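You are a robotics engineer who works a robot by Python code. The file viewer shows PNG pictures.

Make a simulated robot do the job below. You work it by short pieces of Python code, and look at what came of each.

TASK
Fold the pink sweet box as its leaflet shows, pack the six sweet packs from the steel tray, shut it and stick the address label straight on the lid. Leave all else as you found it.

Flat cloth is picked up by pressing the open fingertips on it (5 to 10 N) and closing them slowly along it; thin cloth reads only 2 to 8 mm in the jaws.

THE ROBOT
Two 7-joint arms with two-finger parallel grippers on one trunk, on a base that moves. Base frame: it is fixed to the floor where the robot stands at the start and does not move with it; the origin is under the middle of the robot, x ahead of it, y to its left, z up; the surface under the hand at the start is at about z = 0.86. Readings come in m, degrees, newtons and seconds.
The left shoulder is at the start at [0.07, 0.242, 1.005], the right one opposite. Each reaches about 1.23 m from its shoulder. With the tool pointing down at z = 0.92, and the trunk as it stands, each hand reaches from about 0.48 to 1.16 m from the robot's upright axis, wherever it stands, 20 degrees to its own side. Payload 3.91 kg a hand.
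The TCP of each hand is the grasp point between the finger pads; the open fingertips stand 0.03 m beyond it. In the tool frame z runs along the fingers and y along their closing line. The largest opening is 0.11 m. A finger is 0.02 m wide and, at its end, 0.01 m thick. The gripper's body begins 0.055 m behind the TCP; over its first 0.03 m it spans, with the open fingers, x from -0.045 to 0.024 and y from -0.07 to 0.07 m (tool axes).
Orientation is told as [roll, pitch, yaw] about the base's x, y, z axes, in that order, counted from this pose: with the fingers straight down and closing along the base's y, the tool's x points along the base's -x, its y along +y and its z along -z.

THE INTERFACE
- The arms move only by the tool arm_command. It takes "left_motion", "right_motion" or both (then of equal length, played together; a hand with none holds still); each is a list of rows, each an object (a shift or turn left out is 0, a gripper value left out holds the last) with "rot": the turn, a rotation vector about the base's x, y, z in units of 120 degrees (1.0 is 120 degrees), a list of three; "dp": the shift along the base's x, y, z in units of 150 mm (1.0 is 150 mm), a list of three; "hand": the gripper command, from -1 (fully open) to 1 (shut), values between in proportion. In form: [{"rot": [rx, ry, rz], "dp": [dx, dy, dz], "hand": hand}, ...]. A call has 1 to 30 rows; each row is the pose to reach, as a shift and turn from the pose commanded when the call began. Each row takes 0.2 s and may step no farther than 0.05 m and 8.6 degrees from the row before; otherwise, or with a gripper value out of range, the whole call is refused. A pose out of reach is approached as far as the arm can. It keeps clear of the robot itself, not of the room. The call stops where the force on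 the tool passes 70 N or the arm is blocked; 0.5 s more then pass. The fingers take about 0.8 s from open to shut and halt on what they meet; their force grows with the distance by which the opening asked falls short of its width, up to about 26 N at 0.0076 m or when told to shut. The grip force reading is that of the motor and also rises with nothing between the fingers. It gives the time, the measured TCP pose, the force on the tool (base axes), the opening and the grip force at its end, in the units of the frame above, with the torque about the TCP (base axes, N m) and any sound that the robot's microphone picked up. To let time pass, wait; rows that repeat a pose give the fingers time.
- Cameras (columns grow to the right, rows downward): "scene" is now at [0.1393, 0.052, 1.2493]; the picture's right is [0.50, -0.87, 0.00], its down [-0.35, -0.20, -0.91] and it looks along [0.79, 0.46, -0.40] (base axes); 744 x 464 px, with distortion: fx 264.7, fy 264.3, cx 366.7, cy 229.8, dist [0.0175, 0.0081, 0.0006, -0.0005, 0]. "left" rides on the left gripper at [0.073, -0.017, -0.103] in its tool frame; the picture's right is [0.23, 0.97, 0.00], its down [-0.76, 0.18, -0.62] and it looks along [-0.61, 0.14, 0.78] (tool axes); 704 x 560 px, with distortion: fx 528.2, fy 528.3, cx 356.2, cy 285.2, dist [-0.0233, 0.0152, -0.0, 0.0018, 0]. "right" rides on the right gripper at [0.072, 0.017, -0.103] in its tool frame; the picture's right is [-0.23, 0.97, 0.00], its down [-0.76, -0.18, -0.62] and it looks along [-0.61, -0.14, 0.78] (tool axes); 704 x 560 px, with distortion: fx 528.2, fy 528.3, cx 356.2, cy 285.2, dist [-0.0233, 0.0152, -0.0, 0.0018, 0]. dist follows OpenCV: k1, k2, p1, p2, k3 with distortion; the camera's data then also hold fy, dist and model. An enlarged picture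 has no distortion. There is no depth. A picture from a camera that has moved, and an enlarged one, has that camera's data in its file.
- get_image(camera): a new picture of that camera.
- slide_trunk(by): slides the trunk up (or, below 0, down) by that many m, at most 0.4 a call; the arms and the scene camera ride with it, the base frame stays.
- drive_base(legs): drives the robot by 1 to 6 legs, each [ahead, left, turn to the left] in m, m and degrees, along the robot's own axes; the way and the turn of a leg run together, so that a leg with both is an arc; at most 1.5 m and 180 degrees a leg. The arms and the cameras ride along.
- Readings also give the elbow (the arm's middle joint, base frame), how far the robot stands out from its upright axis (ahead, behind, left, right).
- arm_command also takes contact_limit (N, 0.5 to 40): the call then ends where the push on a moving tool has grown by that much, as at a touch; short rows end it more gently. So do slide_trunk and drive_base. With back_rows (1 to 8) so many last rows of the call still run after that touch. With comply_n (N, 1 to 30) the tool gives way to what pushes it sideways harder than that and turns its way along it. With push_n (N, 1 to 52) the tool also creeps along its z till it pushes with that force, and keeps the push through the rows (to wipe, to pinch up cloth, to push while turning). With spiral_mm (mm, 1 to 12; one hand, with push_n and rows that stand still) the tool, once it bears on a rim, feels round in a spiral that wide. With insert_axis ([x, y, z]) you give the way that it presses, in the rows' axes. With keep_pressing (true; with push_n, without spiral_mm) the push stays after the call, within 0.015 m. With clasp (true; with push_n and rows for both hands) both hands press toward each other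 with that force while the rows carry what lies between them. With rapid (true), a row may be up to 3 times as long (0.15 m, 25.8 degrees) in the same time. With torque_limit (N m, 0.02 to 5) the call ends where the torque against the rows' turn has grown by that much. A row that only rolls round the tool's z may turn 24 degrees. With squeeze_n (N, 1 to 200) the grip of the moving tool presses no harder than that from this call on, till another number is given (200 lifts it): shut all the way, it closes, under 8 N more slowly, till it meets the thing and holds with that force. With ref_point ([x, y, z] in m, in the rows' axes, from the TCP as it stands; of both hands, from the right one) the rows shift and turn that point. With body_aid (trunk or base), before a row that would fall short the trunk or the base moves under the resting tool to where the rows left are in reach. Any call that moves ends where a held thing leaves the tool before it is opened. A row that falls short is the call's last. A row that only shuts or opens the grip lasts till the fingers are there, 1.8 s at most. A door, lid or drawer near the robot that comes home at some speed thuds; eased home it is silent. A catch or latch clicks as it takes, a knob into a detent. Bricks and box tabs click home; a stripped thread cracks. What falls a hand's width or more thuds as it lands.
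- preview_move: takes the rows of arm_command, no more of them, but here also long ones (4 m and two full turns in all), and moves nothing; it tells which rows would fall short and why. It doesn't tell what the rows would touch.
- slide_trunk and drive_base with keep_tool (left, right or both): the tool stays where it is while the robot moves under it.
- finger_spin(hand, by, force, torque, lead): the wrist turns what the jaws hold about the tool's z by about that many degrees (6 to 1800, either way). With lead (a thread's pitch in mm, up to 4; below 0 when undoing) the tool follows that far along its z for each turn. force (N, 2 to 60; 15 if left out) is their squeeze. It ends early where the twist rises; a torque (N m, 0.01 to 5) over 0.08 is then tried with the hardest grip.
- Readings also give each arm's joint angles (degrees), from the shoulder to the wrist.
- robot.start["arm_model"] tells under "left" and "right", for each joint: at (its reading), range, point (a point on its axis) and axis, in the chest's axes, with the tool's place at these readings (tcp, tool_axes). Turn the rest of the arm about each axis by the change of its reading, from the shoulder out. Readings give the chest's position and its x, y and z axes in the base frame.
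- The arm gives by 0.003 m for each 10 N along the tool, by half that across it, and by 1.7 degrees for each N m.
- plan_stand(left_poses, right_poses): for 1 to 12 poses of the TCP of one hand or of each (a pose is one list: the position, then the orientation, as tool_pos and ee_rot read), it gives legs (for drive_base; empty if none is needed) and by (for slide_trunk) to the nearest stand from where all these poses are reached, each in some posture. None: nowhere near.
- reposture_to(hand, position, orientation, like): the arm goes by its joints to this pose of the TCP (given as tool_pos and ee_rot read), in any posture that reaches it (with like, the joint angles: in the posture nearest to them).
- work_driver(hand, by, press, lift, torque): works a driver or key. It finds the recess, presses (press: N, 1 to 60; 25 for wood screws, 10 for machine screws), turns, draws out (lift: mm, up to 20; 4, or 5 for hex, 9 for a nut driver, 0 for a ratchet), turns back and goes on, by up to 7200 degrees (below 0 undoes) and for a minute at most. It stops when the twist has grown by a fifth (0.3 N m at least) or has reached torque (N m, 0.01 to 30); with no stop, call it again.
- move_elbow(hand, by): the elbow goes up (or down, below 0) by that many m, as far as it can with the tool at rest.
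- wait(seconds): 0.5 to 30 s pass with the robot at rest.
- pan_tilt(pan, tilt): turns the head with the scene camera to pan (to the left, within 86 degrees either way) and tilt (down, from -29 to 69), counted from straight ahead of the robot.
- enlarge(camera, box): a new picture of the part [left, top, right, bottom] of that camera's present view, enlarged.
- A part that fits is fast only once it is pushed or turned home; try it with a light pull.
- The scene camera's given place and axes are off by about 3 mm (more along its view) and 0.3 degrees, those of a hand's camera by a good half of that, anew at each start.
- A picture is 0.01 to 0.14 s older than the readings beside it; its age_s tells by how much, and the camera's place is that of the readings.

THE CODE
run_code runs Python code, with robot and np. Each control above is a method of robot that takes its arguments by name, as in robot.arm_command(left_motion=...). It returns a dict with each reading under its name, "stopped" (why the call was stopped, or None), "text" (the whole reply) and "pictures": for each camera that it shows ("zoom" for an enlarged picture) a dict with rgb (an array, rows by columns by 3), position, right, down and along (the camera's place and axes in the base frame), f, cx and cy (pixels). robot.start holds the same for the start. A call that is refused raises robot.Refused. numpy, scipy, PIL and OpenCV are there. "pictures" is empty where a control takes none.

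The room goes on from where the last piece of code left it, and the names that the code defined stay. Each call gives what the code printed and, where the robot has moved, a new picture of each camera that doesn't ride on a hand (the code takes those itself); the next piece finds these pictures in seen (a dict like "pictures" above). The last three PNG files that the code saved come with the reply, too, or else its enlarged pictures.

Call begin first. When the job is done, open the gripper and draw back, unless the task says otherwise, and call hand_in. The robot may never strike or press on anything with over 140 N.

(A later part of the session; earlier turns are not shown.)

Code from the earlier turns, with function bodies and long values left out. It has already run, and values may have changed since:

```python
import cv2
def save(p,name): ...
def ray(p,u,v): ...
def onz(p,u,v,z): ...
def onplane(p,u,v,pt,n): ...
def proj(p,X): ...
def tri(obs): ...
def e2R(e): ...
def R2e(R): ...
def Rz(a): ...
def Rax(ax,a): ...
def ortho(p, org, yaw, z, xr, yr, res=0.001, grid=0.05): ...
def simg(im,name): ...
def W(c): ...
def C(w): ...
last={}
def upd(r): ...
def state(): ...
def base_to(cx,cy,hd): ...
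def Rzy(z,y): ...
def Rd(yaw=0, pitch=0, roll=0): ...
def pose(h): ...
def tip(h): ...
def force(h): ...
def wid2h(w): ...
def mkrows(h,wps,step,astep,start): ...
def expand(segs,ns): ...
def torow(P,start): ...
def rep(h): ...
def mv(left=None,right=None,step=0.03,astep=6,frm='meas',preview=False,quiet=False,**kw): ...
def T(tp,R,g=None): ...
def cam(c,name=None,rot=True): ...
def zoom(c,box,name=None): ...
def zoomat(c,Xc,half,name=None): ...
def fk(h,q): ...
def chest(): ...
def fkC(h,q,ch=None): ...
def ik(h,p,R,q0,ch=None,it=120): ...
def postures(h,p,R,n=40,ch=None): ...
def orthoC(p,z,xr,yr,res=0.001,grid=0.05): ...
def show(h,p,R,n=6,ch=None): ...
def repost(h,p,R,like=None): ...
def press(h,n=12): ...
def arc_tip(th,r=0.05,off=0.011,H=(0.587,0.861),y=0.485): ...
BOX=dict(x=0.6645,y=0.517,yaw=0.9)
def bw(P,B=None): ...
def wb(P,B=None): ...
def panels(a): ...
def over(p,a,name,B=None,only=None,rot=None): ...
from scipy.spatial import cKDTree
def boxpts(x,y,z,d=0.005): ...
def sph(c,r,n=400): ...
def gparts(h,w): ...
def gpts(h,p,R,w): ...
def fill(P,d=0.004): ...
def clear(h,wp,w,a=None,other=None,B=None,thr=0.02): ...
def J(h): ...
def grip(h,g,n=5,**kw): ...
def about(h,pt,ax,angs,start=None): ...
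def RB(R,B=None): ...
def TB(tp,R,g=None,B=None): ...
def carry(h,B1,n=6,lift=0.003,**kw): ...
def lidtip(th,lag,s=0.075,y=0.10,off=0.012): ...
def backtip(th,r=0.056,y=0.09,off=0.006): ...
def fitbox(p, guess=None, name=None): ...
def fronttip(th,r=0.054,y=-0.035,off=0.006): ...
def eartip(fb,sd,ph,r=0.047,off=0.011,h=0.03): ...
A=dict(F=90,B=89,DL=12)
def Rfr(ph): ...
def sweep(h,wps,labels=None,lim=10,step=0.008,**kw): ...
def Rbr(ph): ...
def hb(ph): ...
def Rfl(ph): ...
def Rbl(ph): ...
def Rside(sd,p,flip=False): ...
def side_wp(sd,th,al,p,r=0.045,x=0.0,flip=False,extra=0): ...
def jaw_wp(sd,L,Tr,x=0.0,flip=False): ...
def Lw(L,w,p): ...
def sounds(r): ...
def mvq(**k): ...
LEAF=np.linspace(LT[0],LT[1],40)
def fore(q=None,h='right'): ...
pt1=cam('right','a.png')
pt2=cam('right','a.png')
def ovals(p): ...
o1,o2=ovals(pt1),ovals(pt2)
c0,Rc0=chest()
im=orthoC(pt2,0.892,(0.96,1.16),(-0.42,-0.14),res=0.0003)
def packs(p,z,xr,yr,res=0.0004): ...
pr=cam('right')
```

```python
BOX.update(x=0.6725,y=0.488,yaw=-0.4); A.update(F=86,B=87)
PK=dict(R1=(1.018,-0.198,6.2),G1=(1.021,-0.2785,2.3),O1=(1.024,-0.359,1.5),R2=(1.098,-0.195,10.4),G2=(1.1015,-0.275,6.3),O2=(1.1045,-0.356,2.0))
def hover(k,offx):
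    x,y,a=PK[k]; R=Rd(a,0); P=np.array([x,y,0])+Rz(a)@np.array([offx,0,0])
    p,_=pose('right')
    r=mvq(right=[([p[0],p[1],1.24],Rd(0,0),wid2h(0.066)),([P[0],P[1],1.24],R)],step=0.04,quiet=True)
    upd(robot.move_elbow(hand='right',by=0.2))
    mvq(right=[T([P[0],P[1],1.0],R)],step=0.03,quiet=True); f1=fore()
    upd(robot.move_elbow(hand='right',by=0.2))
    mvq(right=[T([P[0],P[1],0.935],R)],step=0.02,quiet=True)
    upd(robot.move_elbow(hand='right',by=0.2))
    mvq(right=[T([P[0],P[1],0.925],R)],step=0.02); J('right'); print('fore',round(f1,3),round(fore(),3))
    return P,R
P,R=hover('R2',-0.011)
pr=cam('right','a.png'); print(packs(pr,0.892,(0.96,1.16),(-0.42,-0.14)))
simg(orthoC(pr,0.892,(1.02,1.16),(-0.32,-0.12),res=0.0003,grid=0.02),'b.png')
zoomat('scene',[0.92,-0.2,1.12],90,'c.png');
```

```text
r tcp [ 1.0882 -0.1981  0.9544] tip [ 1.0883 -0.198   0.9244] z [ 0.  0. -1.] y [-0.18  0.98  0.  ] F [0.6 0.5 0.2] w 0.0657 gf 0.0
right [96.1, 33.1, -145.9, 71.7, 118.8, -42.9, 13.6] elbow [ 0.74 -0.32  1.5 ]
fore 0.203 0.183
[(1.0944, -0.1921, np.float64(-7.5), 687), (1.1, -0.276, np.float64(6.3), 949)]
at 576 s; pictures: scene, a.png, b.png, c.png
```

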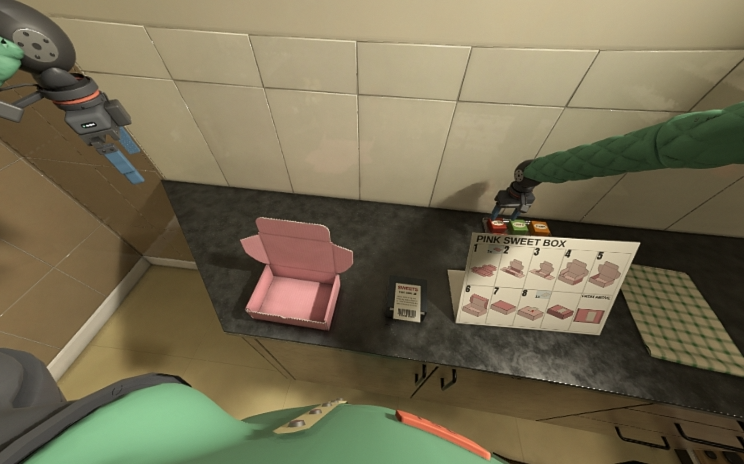

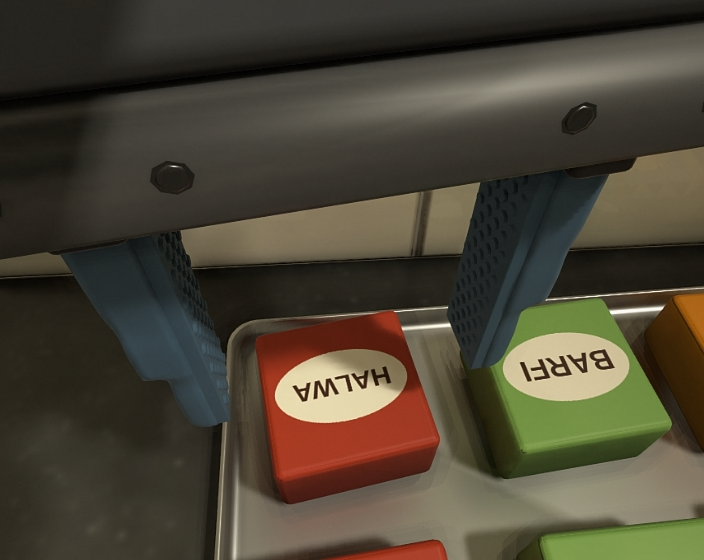

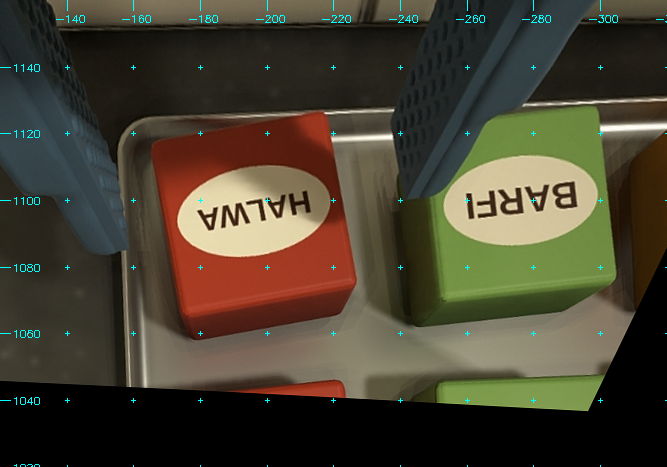

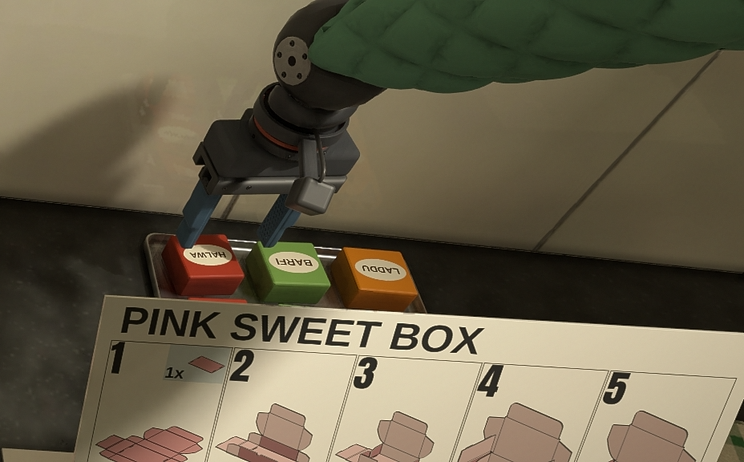

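```python
def take(P,R):
    r=mvq(right=[T([P[0],P[1],0.8755],R)],step=0.006,contact_limit=5)
    if r['stopped']: return False
    print('fore',round(fore(),3))
    grip('right',1,7,squeeze_n=12)
    if not 0.048<last['right_width']<0.058: return False
    p,Rm=pose('right')
    mvq(right=[(p+[0,0,0.03],R)],step=0.008,quiet=True)
    r=mvq(right=[([p[0],p[1],1.24],R)],step=0.03)
    return 0.048<last['right_width']<0.058
def bring(bx,by,offx):
    r=mvq(right=[([0.80,0.22,1.24],Rd(0,0)),TB([bx+offx-0.02,by,0.34],Rd(0,0)),TB([bx+offx-0.02,by,0.20],Rd(0,0)),TB([bx+offx,by,0.10],Rd(0,0))],step=0.035); J('right')
    return r
if take(P,R):
    bring(0.032,0.066,-0.011)
    pr=cam('right'); over(pr,A,'a.png',rot=True,only=['base','F','B','MR','ML'])
    zoomat('scene',bw([0.0,0.0,0.1]),70,'b.png')
```

```text
r tcp [ 1.0877 -0.1954  0.9041] tip [ 1.0877 -0.1956  0.8741] z [-0.   -0.01 -1.  ] y [-0.19  0.98 -0.01] F [-0.8 -0.2 -0.4] w 0.0657 gf 0.2
fore 0.131
r tcp [ 1.0873 -0.195   0.9051] tip [ 1.0874 -0.1952  0.8751] z [ 0.   -0.01 -1.  ] y [-0.19  0.98 -0.01] F [ 0.6 -0.1 -0.5] w 0.0548 gf 10.0
r tcp [ 1.0878 -0.1937  1.2399] tip [ 1.0877 -0.1936  1.2099] z [-0.  0. -1.] y [-0.18  0.98  0.01] F [-0.6 -0.7 -0.7] w 0.0548 gf 10.1
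r tcp [0.6913 0.5531 0.9897] tip [0.6914 0.553  0.9597] z [ 0. -0. -1.] y [ 0.  1. -0.] F [ 0.4  0.4 -0.7] w 0.0548 gf 10.0
right [83.6, -12.2, -117.6, 91.9, 81.4, -64.3, 108.2] elbow [0.79 0.11 1.41]
at 592 s; pictures: scene, a.png, b.png
```

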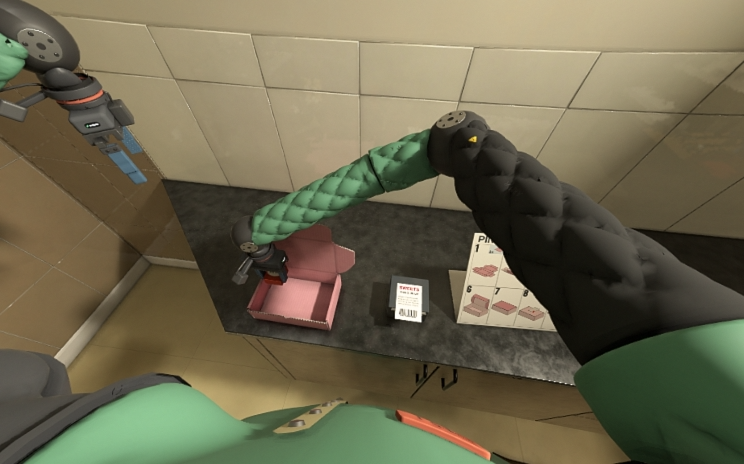

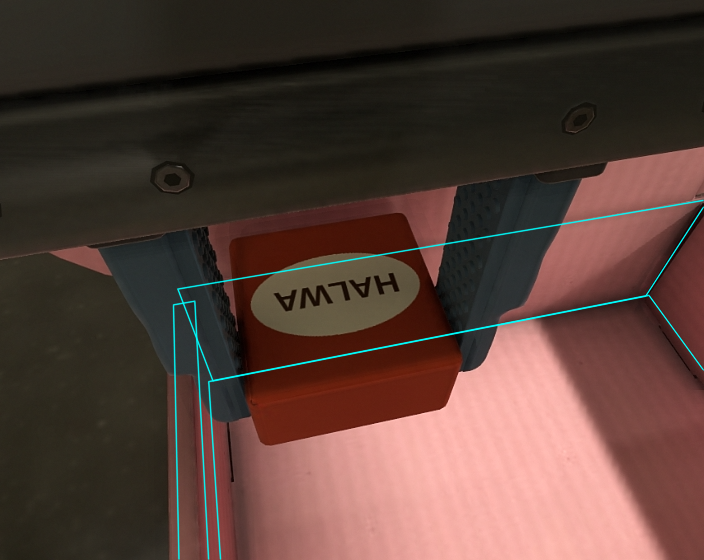

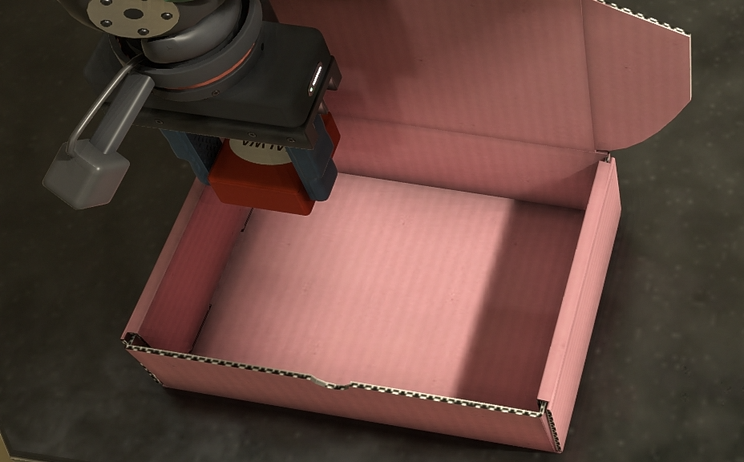

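```python
def forelid(dz=0,h='right'):
    _,_,pts,_=fkC(h,last[h+'_joint angles']); p,R=pose(h)
    S_=np.linspace(C(last[h+'_elbow']),p-0.19*R[:,2],60)+[0,0,dz]
    Pn=panels(A); Q=bw(np.vstack([fill(Pn[k],0.01) for k in('lid','tuck','DR','DL')]))
    return round(float(cKDTree(Q).query(S_)[0].min()),3)
print(forelid(-0.085))
upd(robot.move_elbow(hand='right',by=0.2)); J('right'); print(forelid(-0.085))
def put(bx,by,offx):
    mvq(right=[TB([bx+offx,by,0.088],Rd(0,0))],step=0.01,quiet=True)
    r=mvq(right=[TB([bx+offx,by,0.024],Rd(0,0))],step=0.008,contact_limit=4,quiet=True); print('tip',wb(tip('right')).round(4),'lid',forelid())
    if r['stopped']: return False
    r=mvq(right=[TB([bx+offx,by,0.010],Rd(0,0))],step=0.003,contact_limit=2.5,quiet=True); print('tip',wb(tip('right')).round(4))
    if wb(tip('right'))[2]>0.021: return False
    grip('right',wid2h(0.0595),5)
    p,R=pose('right')
    mvq(right=[(p+[0,0,0.025],R)],step=0.006,quiet=True)
    mvq(right=[TB([bx+offx,by,0.09],Rd(0,0)),TB([min(bx+offx,0)-0.02,by*0.5,0.17],Rd(0,-5))],step=0.02,quiet=True)
    return True
ok=put(0.032,0.066,-0.011); print(ok)
pr=cam('right'); over(pr,A,'a.png',rot=True,only=['base','F','B','MR','ML'])
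```

```text
0.048
right [99.2, -22.6, -132.1, 92.0, 99.2, -44.7, 108.0] elbow [0.76 0.2  1.54]
0.064
tip [0.0205 0.0647 0.0255] lid 0.057
STOPPED stopped in row 6 (right hand): the force on the tool changed by as much as was asked; the commanded pose now lies on the row's line, as far along as the tool got
tip [0.0219 0.0656 0.0128]
r tcp [0.6944 0.5538 0.9036] tip [0.6945 0.5537 0.8736] z [ 0. -0. -1.] y [ 0.01  1.   -0.  ] F [ 0.5 -0.3 -0.2] w 0.0597 gf 0.2
True
at 605 s; pictures: scene, a.png
```

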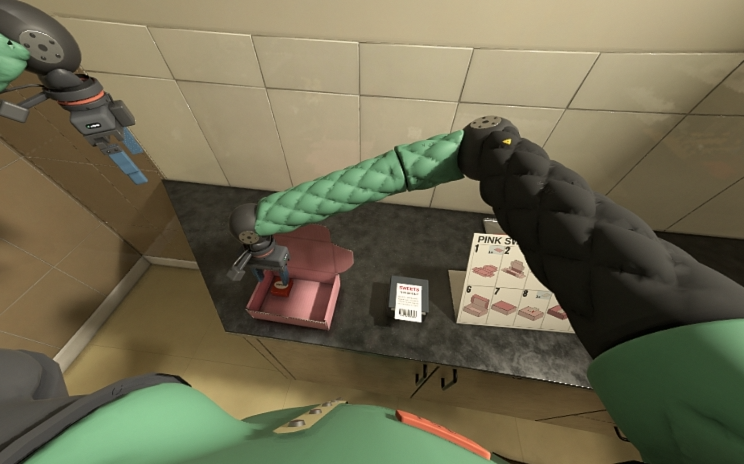

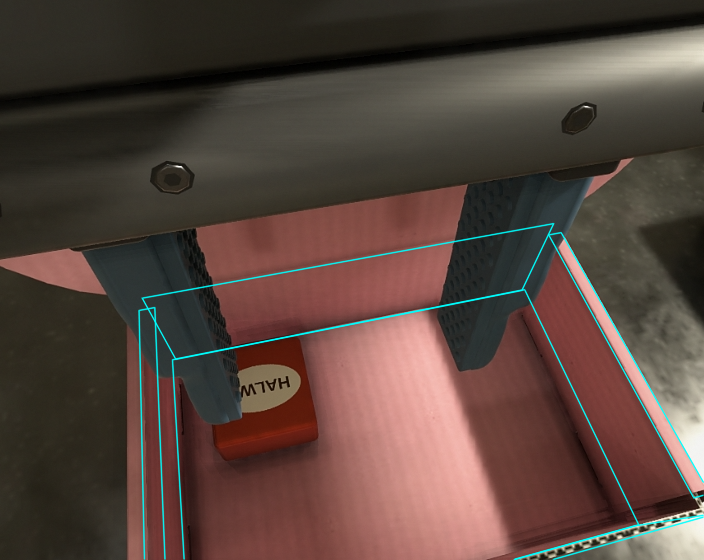

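```python
def cycle(k,bx,by,offx,name):
    P,R=hover(k,offx)
    pr=cam('right'); x,y,a=PK[k]; det=[d for d in packs(pr,0.892,(0.96,1.16),(-0.42,-0.14)) if abs(d[0]-x)<0.02 and abs(d[1]-y)<0.02]; print('seen',det,'plan',PK[k])
    if det and det[0][3]>880 and np.hypot(det[0][0]-x,det[0][1]-y)>0.004: print('moved?'); return False
    if fore()<0.11: print('forearm'); return False
    P=P+[-0.001,-0.001,0]
    if not take(P,R): return False
    bring(bx,by,offx); upd(robot.move_elbow(hand='right',by=0.2)); print('lid',forelid(-0.085))
    if not put(bx,by,offx): return False
    pr=cam('right'); over(pr,A,name,rot=True,only=['base','F','B','MR','ML']); return True
print(cycle('O2',0.032,-0.067,-0.011,'a.png'))
```

```text
r tcp [ 1.095  -0.3551  0.9576] tip [ 1.0951 -0.3551  0.9276] z [ 0.01  0.   -1.  ] y [-0.03  1.    0.  ] F [ 0.2 -0.1 -0.2] w 0.0656 gf 0.1
right [92.8, 40.0, -144.9, 60.9, 125.1, -46.4, 4.4] elbow [ 0.7  -0.37  1.48]
fore 0.191 0.166
seen [(1.1004, -0.351, np.float64(-12.7), 600)] plan (1.1045, -0.356, 2.0)
r tcp [ 1.0918 -0.3581  0.9038] tip [ 1.0918 -0.3581  0.8738] z [ 0.  0. -1.] y [-0.04  1.    0.  ] F [-0.4  0.9  1.3] w 0.0656 gf 0.1
fore 0.112
r tcp [ 1.0918 -0.3583  0.9039] tip [ 1.0917 -0.3583  0.8739] z [-0. -0. -1.] y [-0.04  1.   -0.  ] F [0.3 0.7 1.5] w 0.0545 gf 10.2
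r tcp [ 1.0955 -0.3566  1.2384] tip [ 1.0954 -0.3568  1.2084] z [-0.   -0.01 -1.  ] y [-0.04  1.   -0.01] F [ 0.3  0.4 -1.6] w 0.0545 gf 10.1
r tcp [0.6907 0.4209 0.9922] tip [0.6907 0.4211 0.9622] z [ 0.    0.01 -1.  ] y [0.01 1.   0.01] F [-1.7  0.2 -0.9] w 0.0545 gf 9.8
right [92.2, -3.6, -126.1, 107.0, 79.4, -54.5, 114.8] elbow [0.81 0.03 1.48]
lid 0.068
  >> ['heard: click, click']
tip [ 0.02   -0.0676  0.0238] lid 0.062
STOPPED stopped in row 5 (right hand): the force on the tool changed by as much as was asked; the commanded pose now lies on the row's line, as far along as the tool got
tip [ 0.0218 -0.065   0.0115]
r tcp [0.6938 0.422  0.9026] tip [0.6938 0.422  0.8726] z [-0. -0. -1.] y [ 0.01  1.   -0.  ] F [-0.7 -0.  -0.1] w 0.0594 gf 0.0
True
at 650 s; pictures: scene, a.png
```

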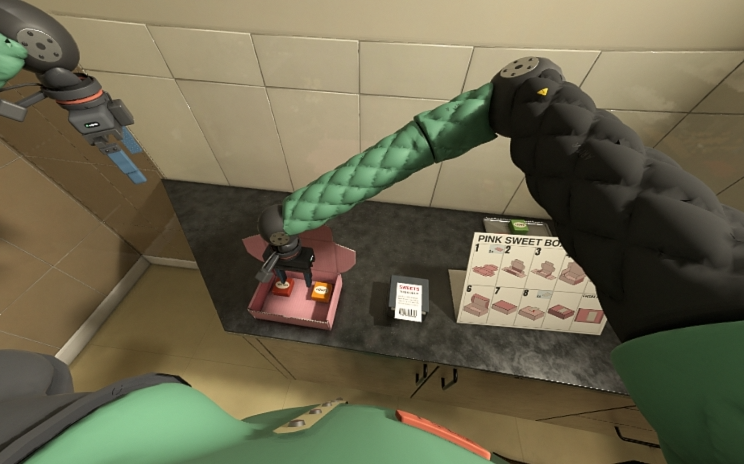

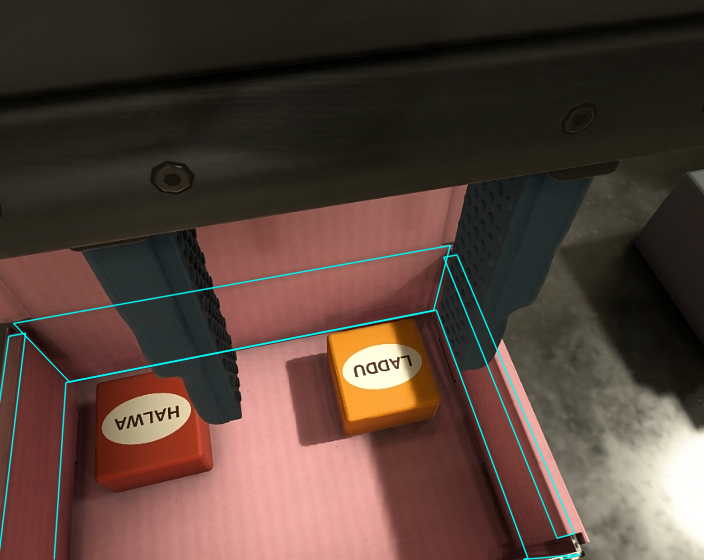

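```python
mvq(right=[TB([-0.035,0.0,0.13],Rd(0,-8),-1)])
pr=cam('right','a.png')
zoomat('right',bw([0.0,0.114,0.015]),130,'b.png')
zoomat('right',bw([0.0,-0.114,0.015]),130,'c.png');
```

```text
r tcp [0.6401 0.4881 1.019 ] tip [0.6359 0.4884 0.9893] z [-0.14  0.01 -0.99] y [0.01 1.   0.01] F [0.  0.6 0.4] w 0.1103 gf 0.0
at 651 s; pictures: scene, a.png, b.png, c.png
```

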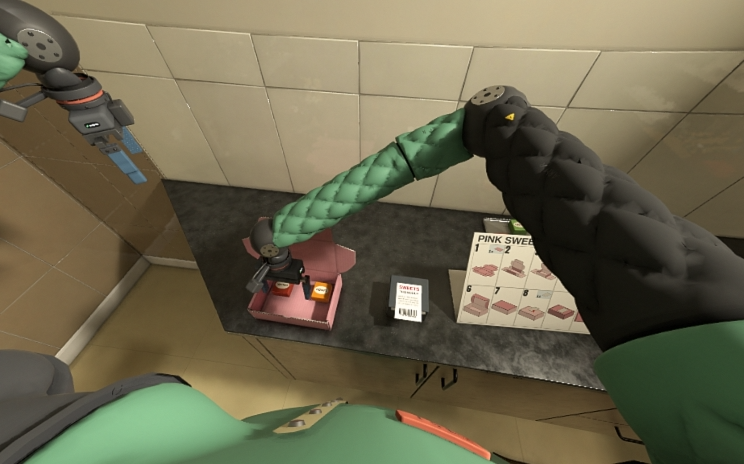

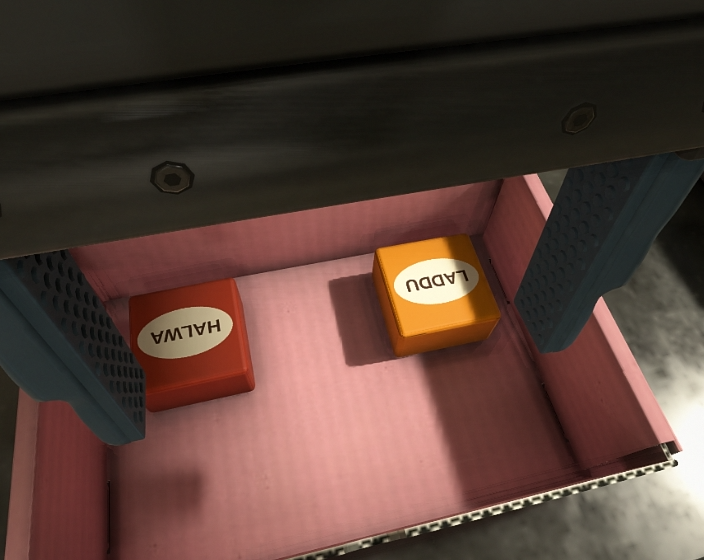

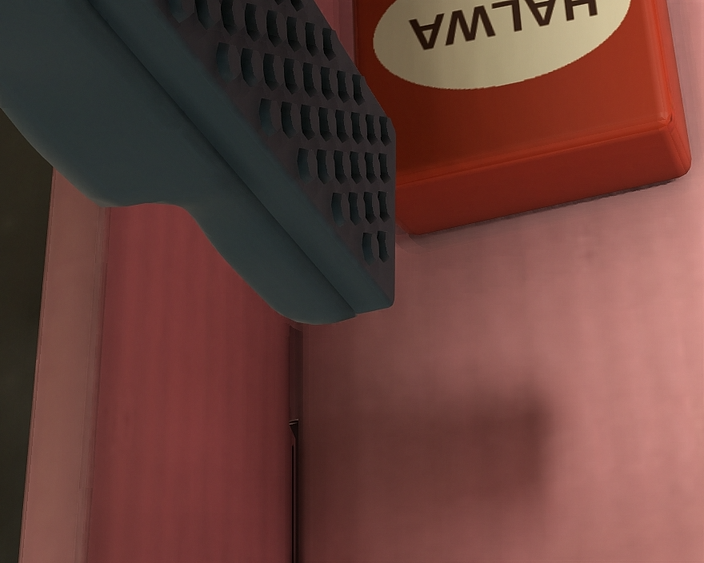

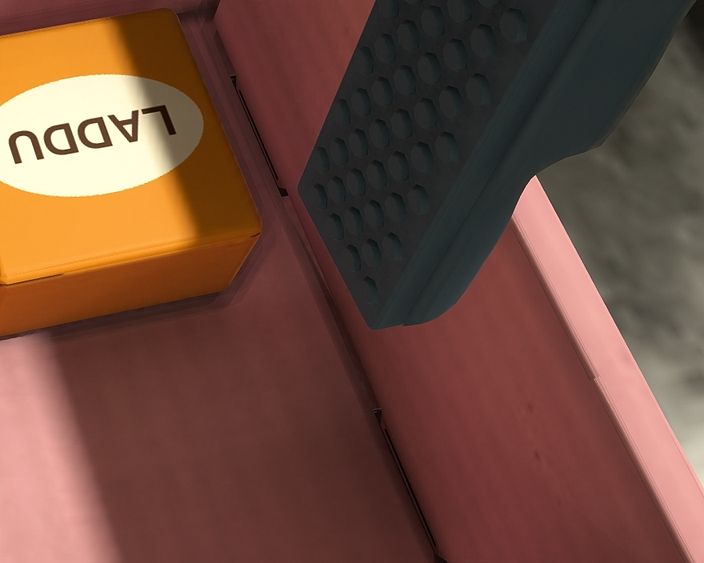

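```python
def presswall(y,x=-0.005,lim=10):
    mvq(right=[TB([x,y,0.10],Rd(0,0),1),TB([x,y,0.080],Rd(0,0))],step=0.015,quiet=True,squeeze_n=200)
    r=mvq(right=[TB([x,y,0.060],Rd(0,0))],step=0.002,contact_limit=lim,quiet=True); print(wb(tip('right')).round(4),force('right').round(1))
    r=upd(robot.arm_command(right_motion=[{'dp':[0,0,0]}]*6,push_n=lim+2)); sounds(r); print(wb(tip('right')).round(4),force('right').round(1))
    mvq(right=[TB([x,y,0.11],Rd(0,0))],step=0.008,quiet=True)
presswall(0.1185)
presswall(-0.1185)
```

```text
STOPPED stopped in row 8 (right hand): the force on the tool changed by as much as was asked; the commanded pose now lies on the row's line, as far along as the tool got
[-0.0041  0.1181  0.0711] [ 0.4 -1.3  1.4]
['stops so far: 1, the hardest at 114 N']
[-0.0048  0.1173  0.0709] [-0.8 -2.  10.4]
STOPPED stopped in row 9 (right hand): the force on the tool changed by as much as was asked; the commanded pose now lies on the row's line, as far along as the tool got
[-0.0055 -0.1175  0.0727] [-0.9 -0.7  2. ]
['stops so far: 1, the hardest at 114 N']
[-0.0056 -0.1172  0.0723] [-0.7 -1.3 11.1]
at 668 s; pictures: scene
```

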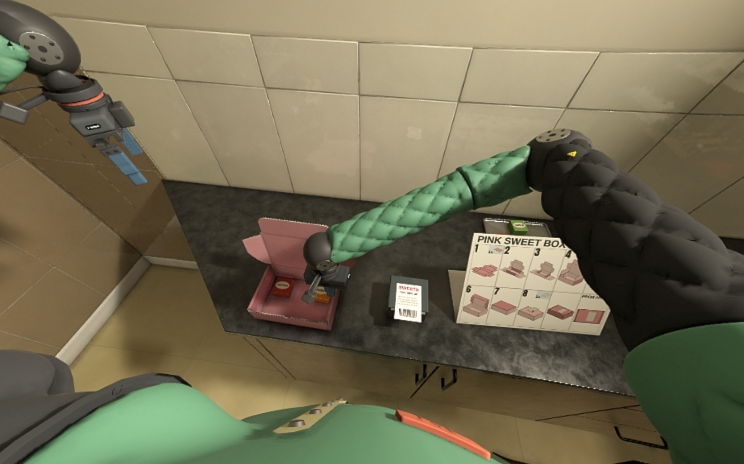

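```python
def upd(r):
    for k,v in r.items():
        if k not in('pictures','text'): last[k]=v
    for l in r['text'].split('\n'):
        if l.startswith('heard'): print('   ##',r.get('clock'),l)
    return r
for sd in(-1,1):
    y=sd*0.1185
    mvq(right=[TB([-0.03,y,0.11],Rd(0,0),wid2h(0.026)),TB([-0.04,y,0.09],Rd(0,0))],step=0.02,quiet=True)
    r=mvq(right=[TB([-0.04,y,0.014],Rd(0,0))],step=0.008,contact_limit=4,quiet=True)
    if r['stopped']: break
    grip('right',1,6); grip('right',wid2h(0.026),4)
    mvq(right=[TB([-0.04,y,0.11],Rd(0,0))],step=0.012,quiet=True)
mvq(right=[TB([-0.04,0.0,0.21],Rd(0,-15),-1)])
pr=cam('right'); simg(orthoC(pr,0.931,(0.56,0.80),(0.33,0.65),res=0.0004,grid=0.02),'b.png')
print(packs(pr,0.893,(0.58,0.78),(0.36,0.62)))
```

```text
r tcp [0.6324 0.3691 0.9057] tip [0.6323 0.3689 0.8757] z [-0.   -0.01 -1.  ] y [ 0.01  1.   -0.01] F [ 1.9  1.4 -0.5] w 0.0091 gf 25.8
r tcp [0.6332 0.3702 0.9048] tip [0.6331 0.3699 0.8748] z [-0.   -0.01 -1.  ] y [ 0.01  1.   -0.01] F [ 0.2  0.1 -0.4] w 0.026 gf 0.1
r tcp [0.6311 0.6061 0.9047] tip [0.6311 0.606  0.8747] z [-0. -0. -1.] y [ 0.01  1.   -0.  ] F [-0.7  1.  -0.4] w 0.009 gf 26.0
r tcp [0.631  0.6064 0.9038] tip [0.631  0.6063 0.8738] z [-0. -0. -1.] y [ 0.01  1.   -0.  ] F [0.5 0.2 0.5] w 0.026 gf 0.0
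r tcp [0.6389 0.484  1.1007] tip [0.6313 0.4842 1.0717] z [-0.25  0.01 -0.97] y [0.   1.   0.01] F [ 0.1  0.1 -0.5] w 0.1101 gf 0.0
[(0.7057, 0.5541, np.float64(-0.2), 925)]
at 692 s; pictures: scene, b.png
```

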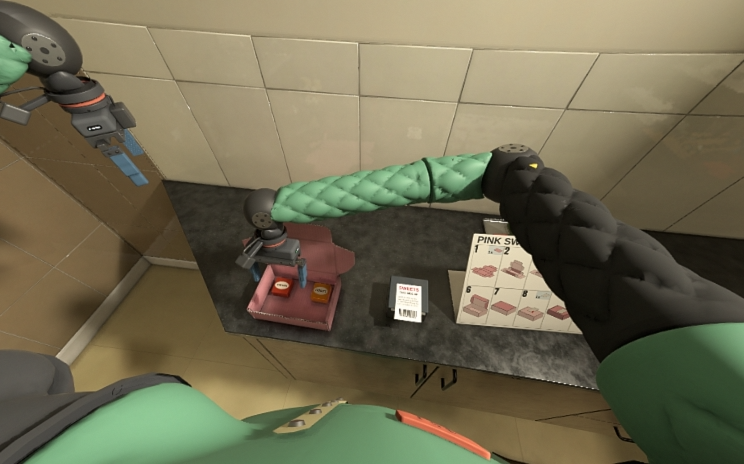

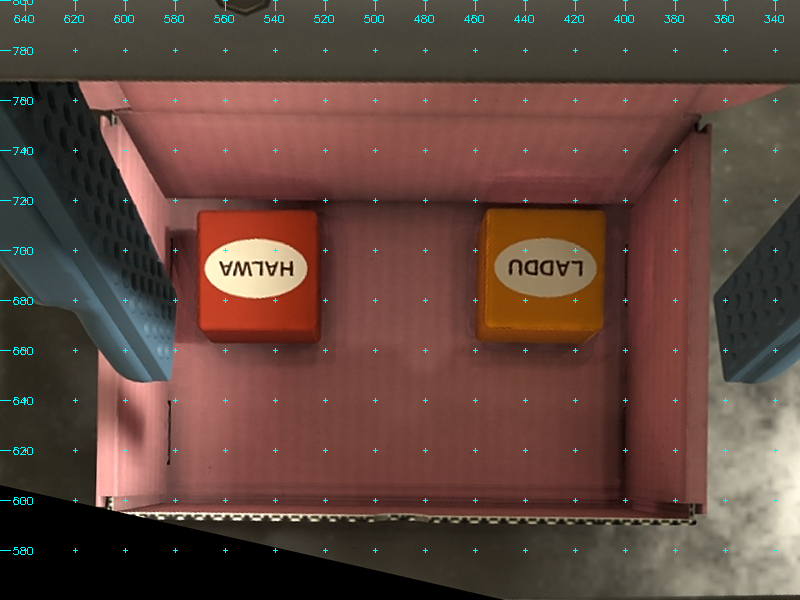

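```python
BOX.update(x=0.673,y=0.4885,yaw=-0.6)
def spread(x):
    mvq(right=[TB([min(x,0)-0.01,0,0.12],Rd(0,0),wid2h(0.04)),TB([x,0,0.06],Rd(0,0))],step=0.02,quiet=True)
    r=mvq(right=[TB([x,0,0.010],Rd(0,0))],step=0.008,contact_limit=4,quiet=True)
    if r['stopped']: return False
    for w in(0.052,0.058,0.063,0.067): upd(robot.arm_command(right_motion=[{'hand':wid2h(w)}]*2))
    rep('right'); grip('right',wid2h(0.05),3)
    mvq(right=[TB([x,0,0.09],Rd(0,0)),TB([-0.03,0,0.2],Rd(0,0))],step=0.02,quiet=True); return True
upd(robot.move_elbow(hand='right',by=0.2))
if spread(0.027):
    pr=cam('right','b.png')
    print(cycle('G2',0.032,0.0,-0.011,'a.png'))
```

```text
r tcp [0.6994 0.4912 0.9029] tip [0.6994 0.4911 0.8729] z [ 0. -0. -1.] y [ 0.01  1.   -0.  ] F [ 0.1 -0.3 -0.5] w 0.0677 gf 0.1
r tcp [0.701  0.4899 0.9019] tip [0.7009 0.49   0.8719] z [-0.  0. -1.] y [0.01 1.   0.  ] F [-0.1 -1.1  0.7] w 0.0504 gf 0.1
r tcp [ 1.0924 -0.2752  0.9582] tip [ 1.0924 -0.2751  0.9282] z [ 0.  0. -1.] y [-0.11  0.99  0.  ] F [-0.1 -0.7  1. ] w 0.0664 gf 0.1
right [93.9, 38.3, -142.4, 67.3, 118.3, -46.0, 10.1] elbow [ 0.71 -0.36  1.48]
fore 0.2 0.175
seen [(1.0999, -0.2711, np.float64(-11.5), 645)] plan (1.1015, -0.275, 6.3)
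r tcp [ 1.088  -0.2769  0.9032] tip [ 1.088  -0.2771  0.8732] z [ 0.   -0.01 -1.  ] y [-0.1   0.99 -0.01] F [-0.3 -0.9  0.4] w 0.0664 gf 0.0
fore 0.119
r tcp [ 1.088  -0.2771  0.9037] tip [ 1.088  -0.2773  0.8737] z [ 0.   -0.01 -1.  ] y [-0.1   0.99 -0.01] F [ 0.7 -0.6  0.3] w 0.0549 gf 9.7
r tcp [ 1.0855 -0.2777  1.242 ] tip [ 1.0857 -0.2777  1.212 ] z [ 0.01  0.   -1.  ] y [-0.11  0.99 -0.  ] F [ 0.9 -0.8 -2. ] w 0.0549 gf 9.3
r tcp [0.6949 0.4869 0.9923] tip [0.6948 0.487  0.9623] z [-0.  0. -1.] y [0.01 1.   0.  ] F [ 0.2  1.1 -1.3] w 0.0549 gf 9.7
right [89.8, -8.8, -123.6, 99.4, 83.1, -56.5, 111.7] elbow [0.8  0.08 1.46]
lid 0.062
tip [ 0.0223 -0.0004  0.025 ] lid 0.057
STOPPED stopped in row 6 (right hand): the force on the tool changed by as much as was asked; the commanded pose now lies on the row's line, as far along as the tool got
tip [0.0193 0.0013 0.0135]
r tcp [0.6925 0.4893 0.904 ] tip [0.6924 0.4893 0.874 ] z [-0.01  0.   -1.  ] y [0.01 1.   0.  ] F [-0.5  0.7 -0.6] w 0.0598 gf 0.0
True
at 750 s; pictures: scene, b.png, a.png
```

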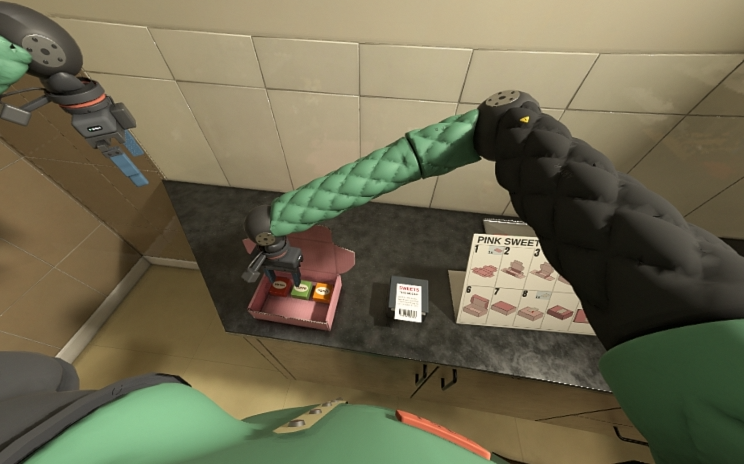

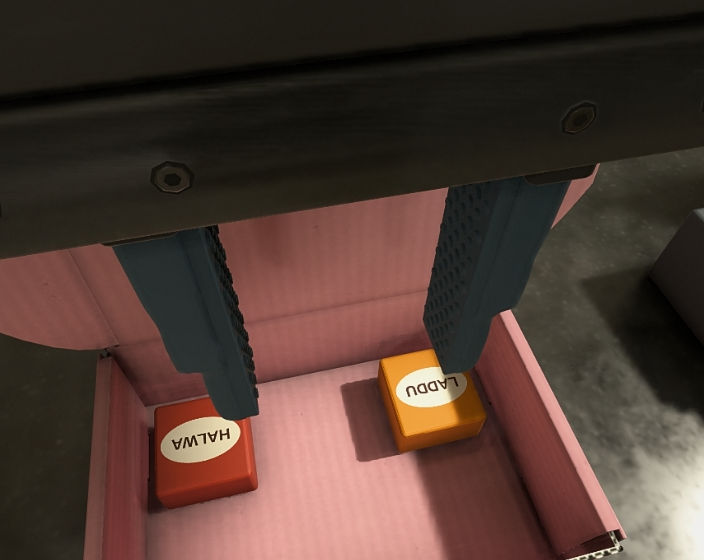

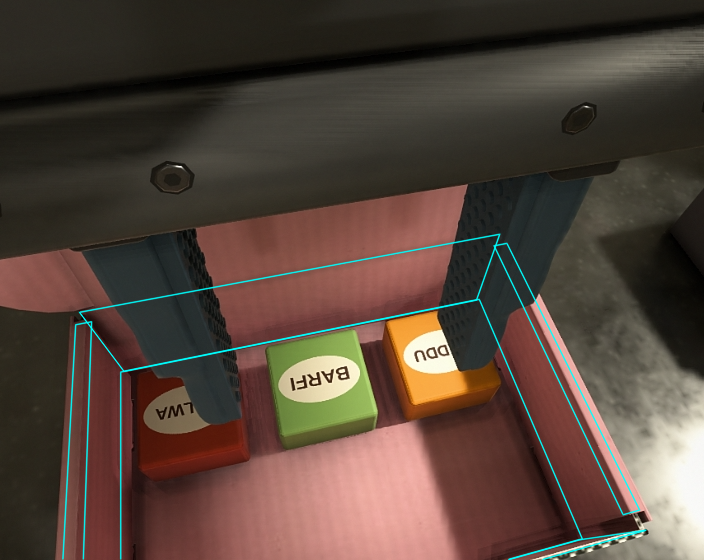

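```python
print(cycle('R1',-0.028,0.067,0.008,'a.png'))
```

```text
r tcp [ 1.0276 -0.195   0.9544] tip [ 1.0275 -0.1951  0.9244] z [-0. -0. -1.] y [-0.11  0.99 -0.  ] F [-0.3 -0.3 -0.4] w 0.0656 gf 0.1
right [97.4, 38.0, -145.1, 81.7, 108.2, -41.6, 26.6] elbow [ 0.71 -0.36  1.51]
fore 0.175 0.151
seen [(1.0189, -0.199, np.float64(6.0), 973)] plan (1.018, -0.198, 6.2)
r tcp [ 1.0245 -0.1982  0.9048] tip [ 1.0245 -0.1982  0.8748] z [ 0. -0. -1.] y [-0.11  0.99 -0.  ] F [-0.4  0.9  0.2] w 0.0656 gf 0.1
fore 0.102
r tcp [ 1.0244 -0.198   0.905 ] tip [ 1.0245 -0.1979  0.875 ] z [ 0.  0. -1.] y [-0.11  0.99  0.  ] F [0.4 0.2 0.1] w 0.0548 gf 10.0
r tcp [ 1.0262 -0.1983  1.2394] tip [ 1.0261 -0.1984  1.2094] z [-0.01 -0.   -1.  ] y [-0.11  0.99 -0.  ] F [ 0.7  0.  -0.8] w 0.0548 gf 10.0
r tcp [0.6543 0.5559 0.9905] tip [0.6544 0.5558 0.9605] z [ 0. -0. -1.] y [ 0.01  1.   -0.  ] F [ 1.2  0.  -1.2] w 0.0548 gf 10.6
right [82.7, -13.3, -117.8, 94.5, 79.2, -64.8, 112.8] elbow [0.78 0.12 1.41]
lid 0.093
tip [-0.0222  0.0677  0.0205] lid 0.084
STOPPED stopped in row 4 (right hand): the force on the tool changed by as much as was asked; the commanded pose now lies on the row's line, as far along as the tool got
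tip [-0.0212  0.0668  0.0122]
r tcp [0.6531 0.5547 0.9045] tip [0.6531 0.5547 0.8745] z [-0.  0. -1.] y [0.01 1.   0.  ] F [ 0.7  0.  -0.1] w 0.0597 gf 0.2
True
at 792 s; pictures: scene, a.png
```

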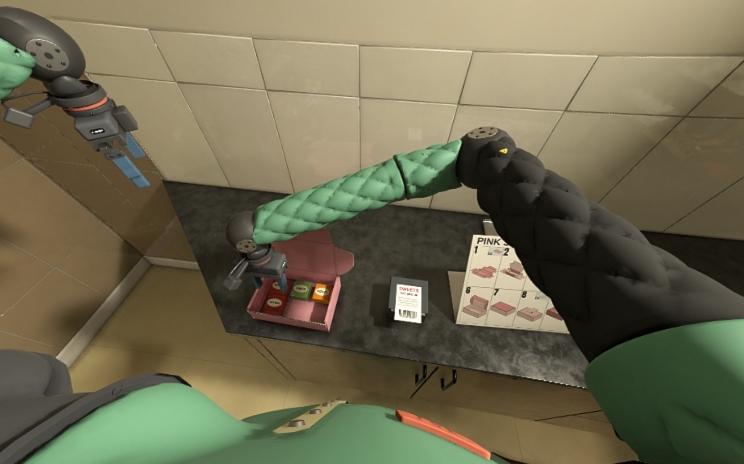

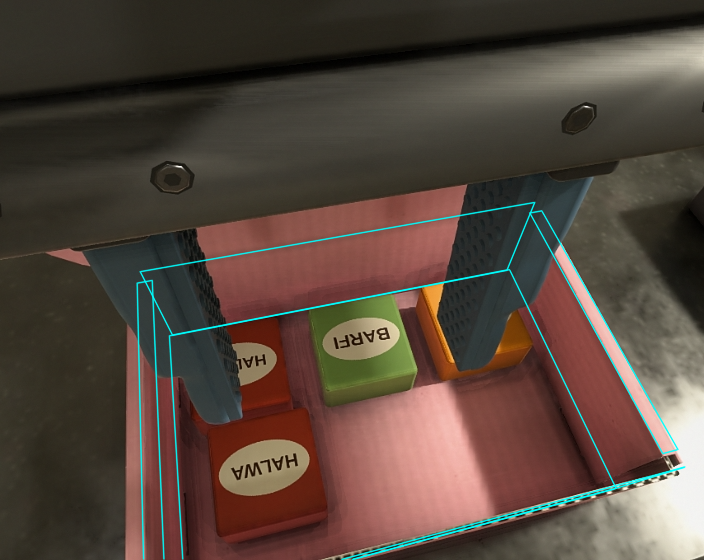

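```python
print(cycle('O1',-0.028,-0.067,0.009,'a.png'))
```

```text
r tcp [ 1.0343 -0.359   0.9552] tip [ 1.0342 -0.3589  0.9252] z [-0.  0. -1.] y [-0.03  1.    0.  ] F [-0.5  0.2  0.7] w 0.0663 gf 0.0
right [93.4, 46.8, -141.5, 71.1, 113.5, -45.2, 12.3] elbow [ 0.66 -0.42  1.49]
fore 0.166 0.133
seen [(1.0252, -0.3581, np.float64(-1.8), 932)] plan (1.024, -0.359, 1.5)
r tcp [ 1.0313 -0.3607  0.9059] tip [ 1.0312 -0.3607  0.8759] z [-0.  0. -1.] y [-0.03  1.    0.  ] F [-0.2  0.4 -0.3] w 0.0663 gf 0.0
fore 0.085
r tcp [ 1.0313 -0.3602  0.9064] tip [ 1.0312 -0.3602  0.8764] z [-0.  0. -1.] y [-0.03  1.    0.  ] F [-1.2 -0.2  1.8] w 0.055 gf 12.8
r tcp [ 1.0321 -0.3591  1.2399] tip [ 1.0321 -0.3591  1.2099] z [ 0. -0. -1.] y [-0.02  1.   -0.  ] F [-0.3 -0.  -1.5] w 0.055 gf 12.3
r tcp [0.654  0.4194 0.99  ] tip [0.6541 0.4193 0.96  ] z [ 0. -0. -1.] y [ 0.01  1.   -0.  ] F [-0.2  0.5 -0.3] w 0.055 gf 12.3
right [86.4, -2.2, -123.4, 108.9, 73.5, -60.3, 117.9] elbow [0.81 0.01 1.44]
lid 0.101
tip [-0.0184 -0.0659  0.0238] lid 0.092
STOPPED stopped in row 4 (right hand): the force on the tool changed by as much as was asked; the commanded pose now lies on the row's line, as far along as the tool got
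tip [-0.0173 -0.0658  0.0197]
r tcp [0.653  0.4211 0.9119] tip [0.6529 0.4212 0.8819] z [-0.  0. -1.] y [0.01 1.   0.  ] F [-0.4 -0.2  0.5] w 0.059 gf 0.1
True
at 838 s; pictures: scene, a.png
```

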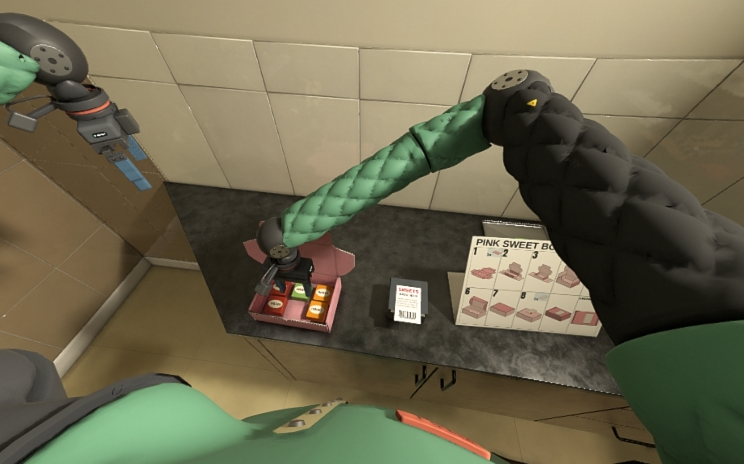

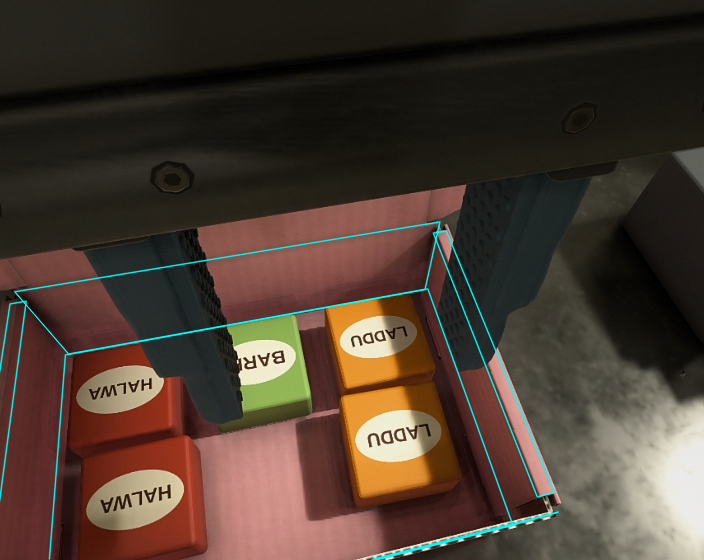

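```python
if spread(-0.028):
    print(cycle('G1',-0.029,0.0,0.008,'a.png'))
    mvq(right=[TB([-0.04,0.0,0.21],Rd(0,-15),-1)])
    pr=cam('right'); simg(orthoC(pr,0.894,(0.56,0.80),(0.33,0.65),res=0.0004,grid=0.02),'b.png')
```

```text
r tcp [0.6462 0.4899 0.9002] tip [0.6463 0.4899 0.8702] z [ 0.  0. -1.] y [0.01 1.   0.  ] F [0.1 0.2 0.5] w 0.0668 gf 0.1
r tcp [0.6448 0.49   0.9021] tip [0.6448 0.49   0.8721] z [-0.  0. -1.] y [0.01 1.   0.  ] F [-0.5  0.2  0.5] w 0.05 gf 0.0
r tcp [ 1.0291 -0.2788  0.957 ] tip [ 1.0289 -0.2788  0.927 ] z [-0.01  0.   -1.  ] y [-0.04  1.    0.  ] F [-0.7 -0.   0.2] w 0.0661 gf 0.1
right [96.8, 42.3, -145.5, 77.5, 111.8, -42.3, 21.2] elbow [ 0.69 -0.39  1.51]
fore 0.17 0.143
seen [(1.0174, -0.2794, np.float64(1.9), 929)] plan (1.021, -0.2785, 2.3)
r tcp [ 1.0288 -0.2793  0.9045] tip [ 1.0288 -0.2793  0.8745] z [ 0.  0. -1.] y [-0.04  1.   -0.  ] F [0.3 0.7 0. ] w 0.0661 gf 0.0
fore 0.092
r tcp [ 1.0283 -0.2778  0.9056] tip [ 1.0283 -0.2779  0.8756] z [ 0. -0. -1.] y [-0.04  1.   -0.  ] F [-0.1 -0.2  0.1] w 0.0545 gf 10.8
r tcp [ 1.0299 -0.2766  1.2423] tip [ 1.0298 -0.2768  1.2123] z [-0. -0. -1.] y [-0.05  1.   -0.  ] F [ 0.4  0.1 -1. ] w 0.0545 gf 10.2
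r tcp [0.65   0.4865 0.9893] tip [0.6501 0.4866 0.9593] z [ 0.01  0.   -1.  ] y [0.01 1.   0.  ] F [-0.4 -0.2  0.1] w 0.0545 gf 10.0
right [86.6, -8.7, -122.1, 102.8, 77.5, -60.0, 117.2] elbow [0.8  0.07 1.44]
lid 0.1
tip [-0.0201  0.0021  0.0235] lid 0.088
STOPPED stopped in row 5 (right hand): the force on the tool changed by as much as was asked; the commanded pose now lies on the row's line, as far along as the tool got
tip [-0.0228 -0.0011  0.0112]
r tcp [0.6501 0.4872 0.9025] tip [0.65   0.487  0.8725] z [-0.01 -0.01 -1.  ] y [ 0.    1.   -0.01] F [-0.3  0.9  0.3] w 0.0606 gf 0.0
True
r tcp [0.6413 0.4905 1.0999] tip [0.6334 0.4906 1.071 ] z [-0.27  0.   -0.96] y [ 0.01  1.   -0.  ] F [0.2 0.1 0.8] w 0.1096 gf 0.1
at 892 s; pictures: scene, a.png, b.png
```

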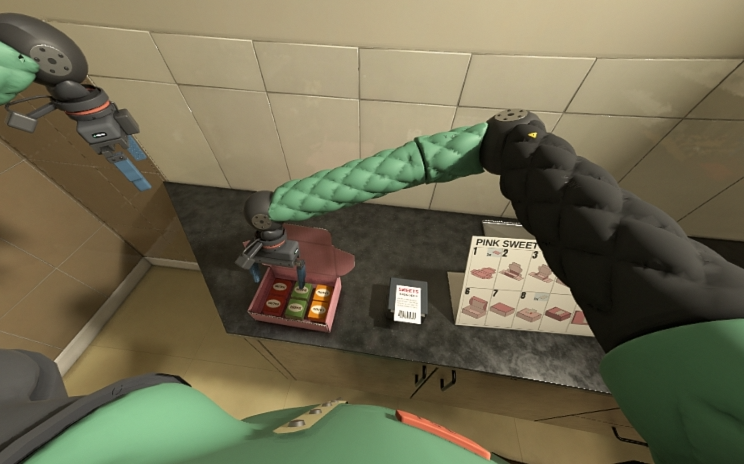

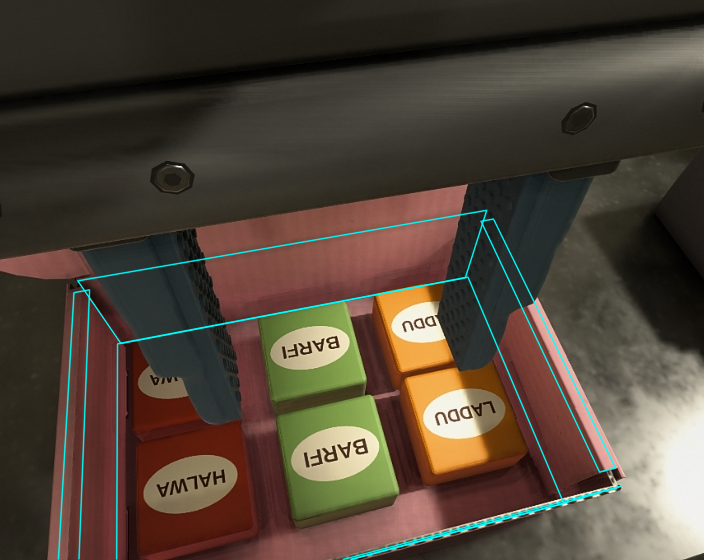

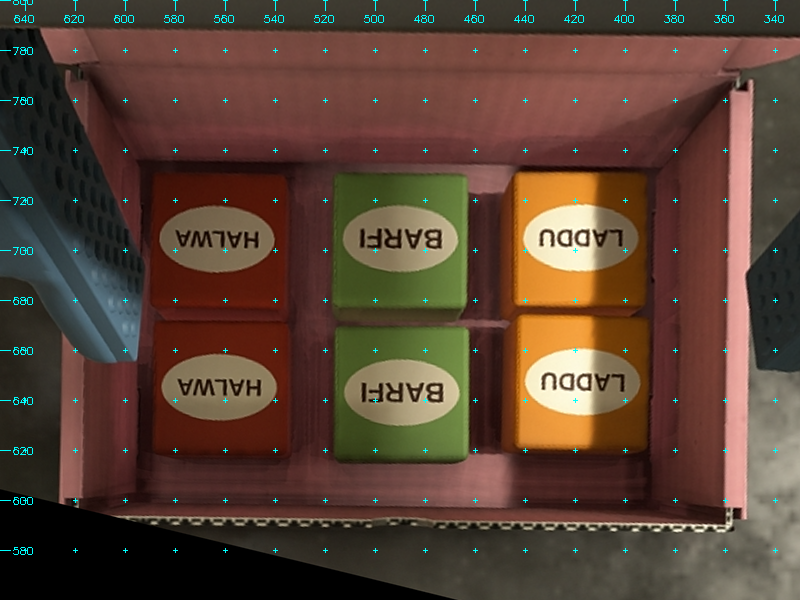

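```python
mvq(right=[([0.64,0.45,1.25],Rd(0,0)),([0.85,0.05,1.28],Rd(0,0)),([1.02,-0.27,1.24],Rd(0,-15))],step=0.04,squeeze_n=200)
pt3=cam('right'); simg(np.hstack([orthoC(pt1,0.87,(0.95,1.18),(-0.43,-0.12),res=0.0006),orthoC(pt3,0.87,(0.95,1.18),(-0.43,-0.12),res=0.0006)]),'a.png')
mvq(right=[([0.85,0.05,1.32],Rd(10,0))],step=0.04)
base_to(-0.05,0.27,0.3)
r=upd(robot.slide_trunk(by=-0.19)); rep('left'); rep('right'); J('left'); J('right')
upd(robot.pan_tilt(pan=14,tilt=40))
mvq(left=[TB([0.04,0.33,0.22],Rd(-90,35),-1)]); J('left')
pl=cam('left'); over(pl,A,'b.png',rot=True,only=['F','B','lid','tuck','DL','DR','SL','ML'])
```

```text
r tcp [ 1.0206 -0.2707  1.2388] tip [ 1.013  -0.2706  1.2098] z [-0.25  0.   -0.97] y [-0.    1.    0.01] F [-0.5  0.2 -0.8] w 0.1096 gf 0.0
r tcp [0.8496 0.0513 1.3213] tip [0.8494 0.0511 1.2913] z [-0.01 -0.01 -1.  ] y [-0.17  0.99 -0.01] F [ 0.  -0.3  0. ] w 0.1096 gf 0.1
base None [-0.0513  0.2749] 0.09999999999999964
l tcp [0.4846 0.8413 1.1596] tip [0.4846 0.841  1.1296] z [-0.   -0.01 -1.  ] y [ 0.77  0.64 -0.01] F [-0.2  0.4 -0.5] w 0.1098 gf 0.0
r tcp [0.6004 0.1192 1.1326] tip [0.6003 0.119  1.1026] z [-0. -0. -1.] y [-0.17  0.99 -0.  ] F [-0.4  0.5 -0.7] w 0.1096 gf 0.1
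left [58.2, 93.8, -53.1, 123.3, 94.6, -92.8, -20.0] elbow [0.03 1.06 1.32]
right [105.5, 47.4, -105.4, 121.2, 96.7, -81.3, 62.3] elbow [ 0.4  -0.34  1.4 ]
l tcp [0.7169 0.8344 1.1056] tip [0.7167 0.817  1.0811] z [-0.01 -0.58 -0.82] y [ 1.   -0.01  0.  ] F [-0.1 -0.3  0.4] w 0.1098 gf 0.2
left [59.2, 69.8, -52.3, 86.8, 113.4, -88.9, -75.9] elbow [0.21 1.01 1.21]
at 911 s; pictures: scene, a.png, b.png
```

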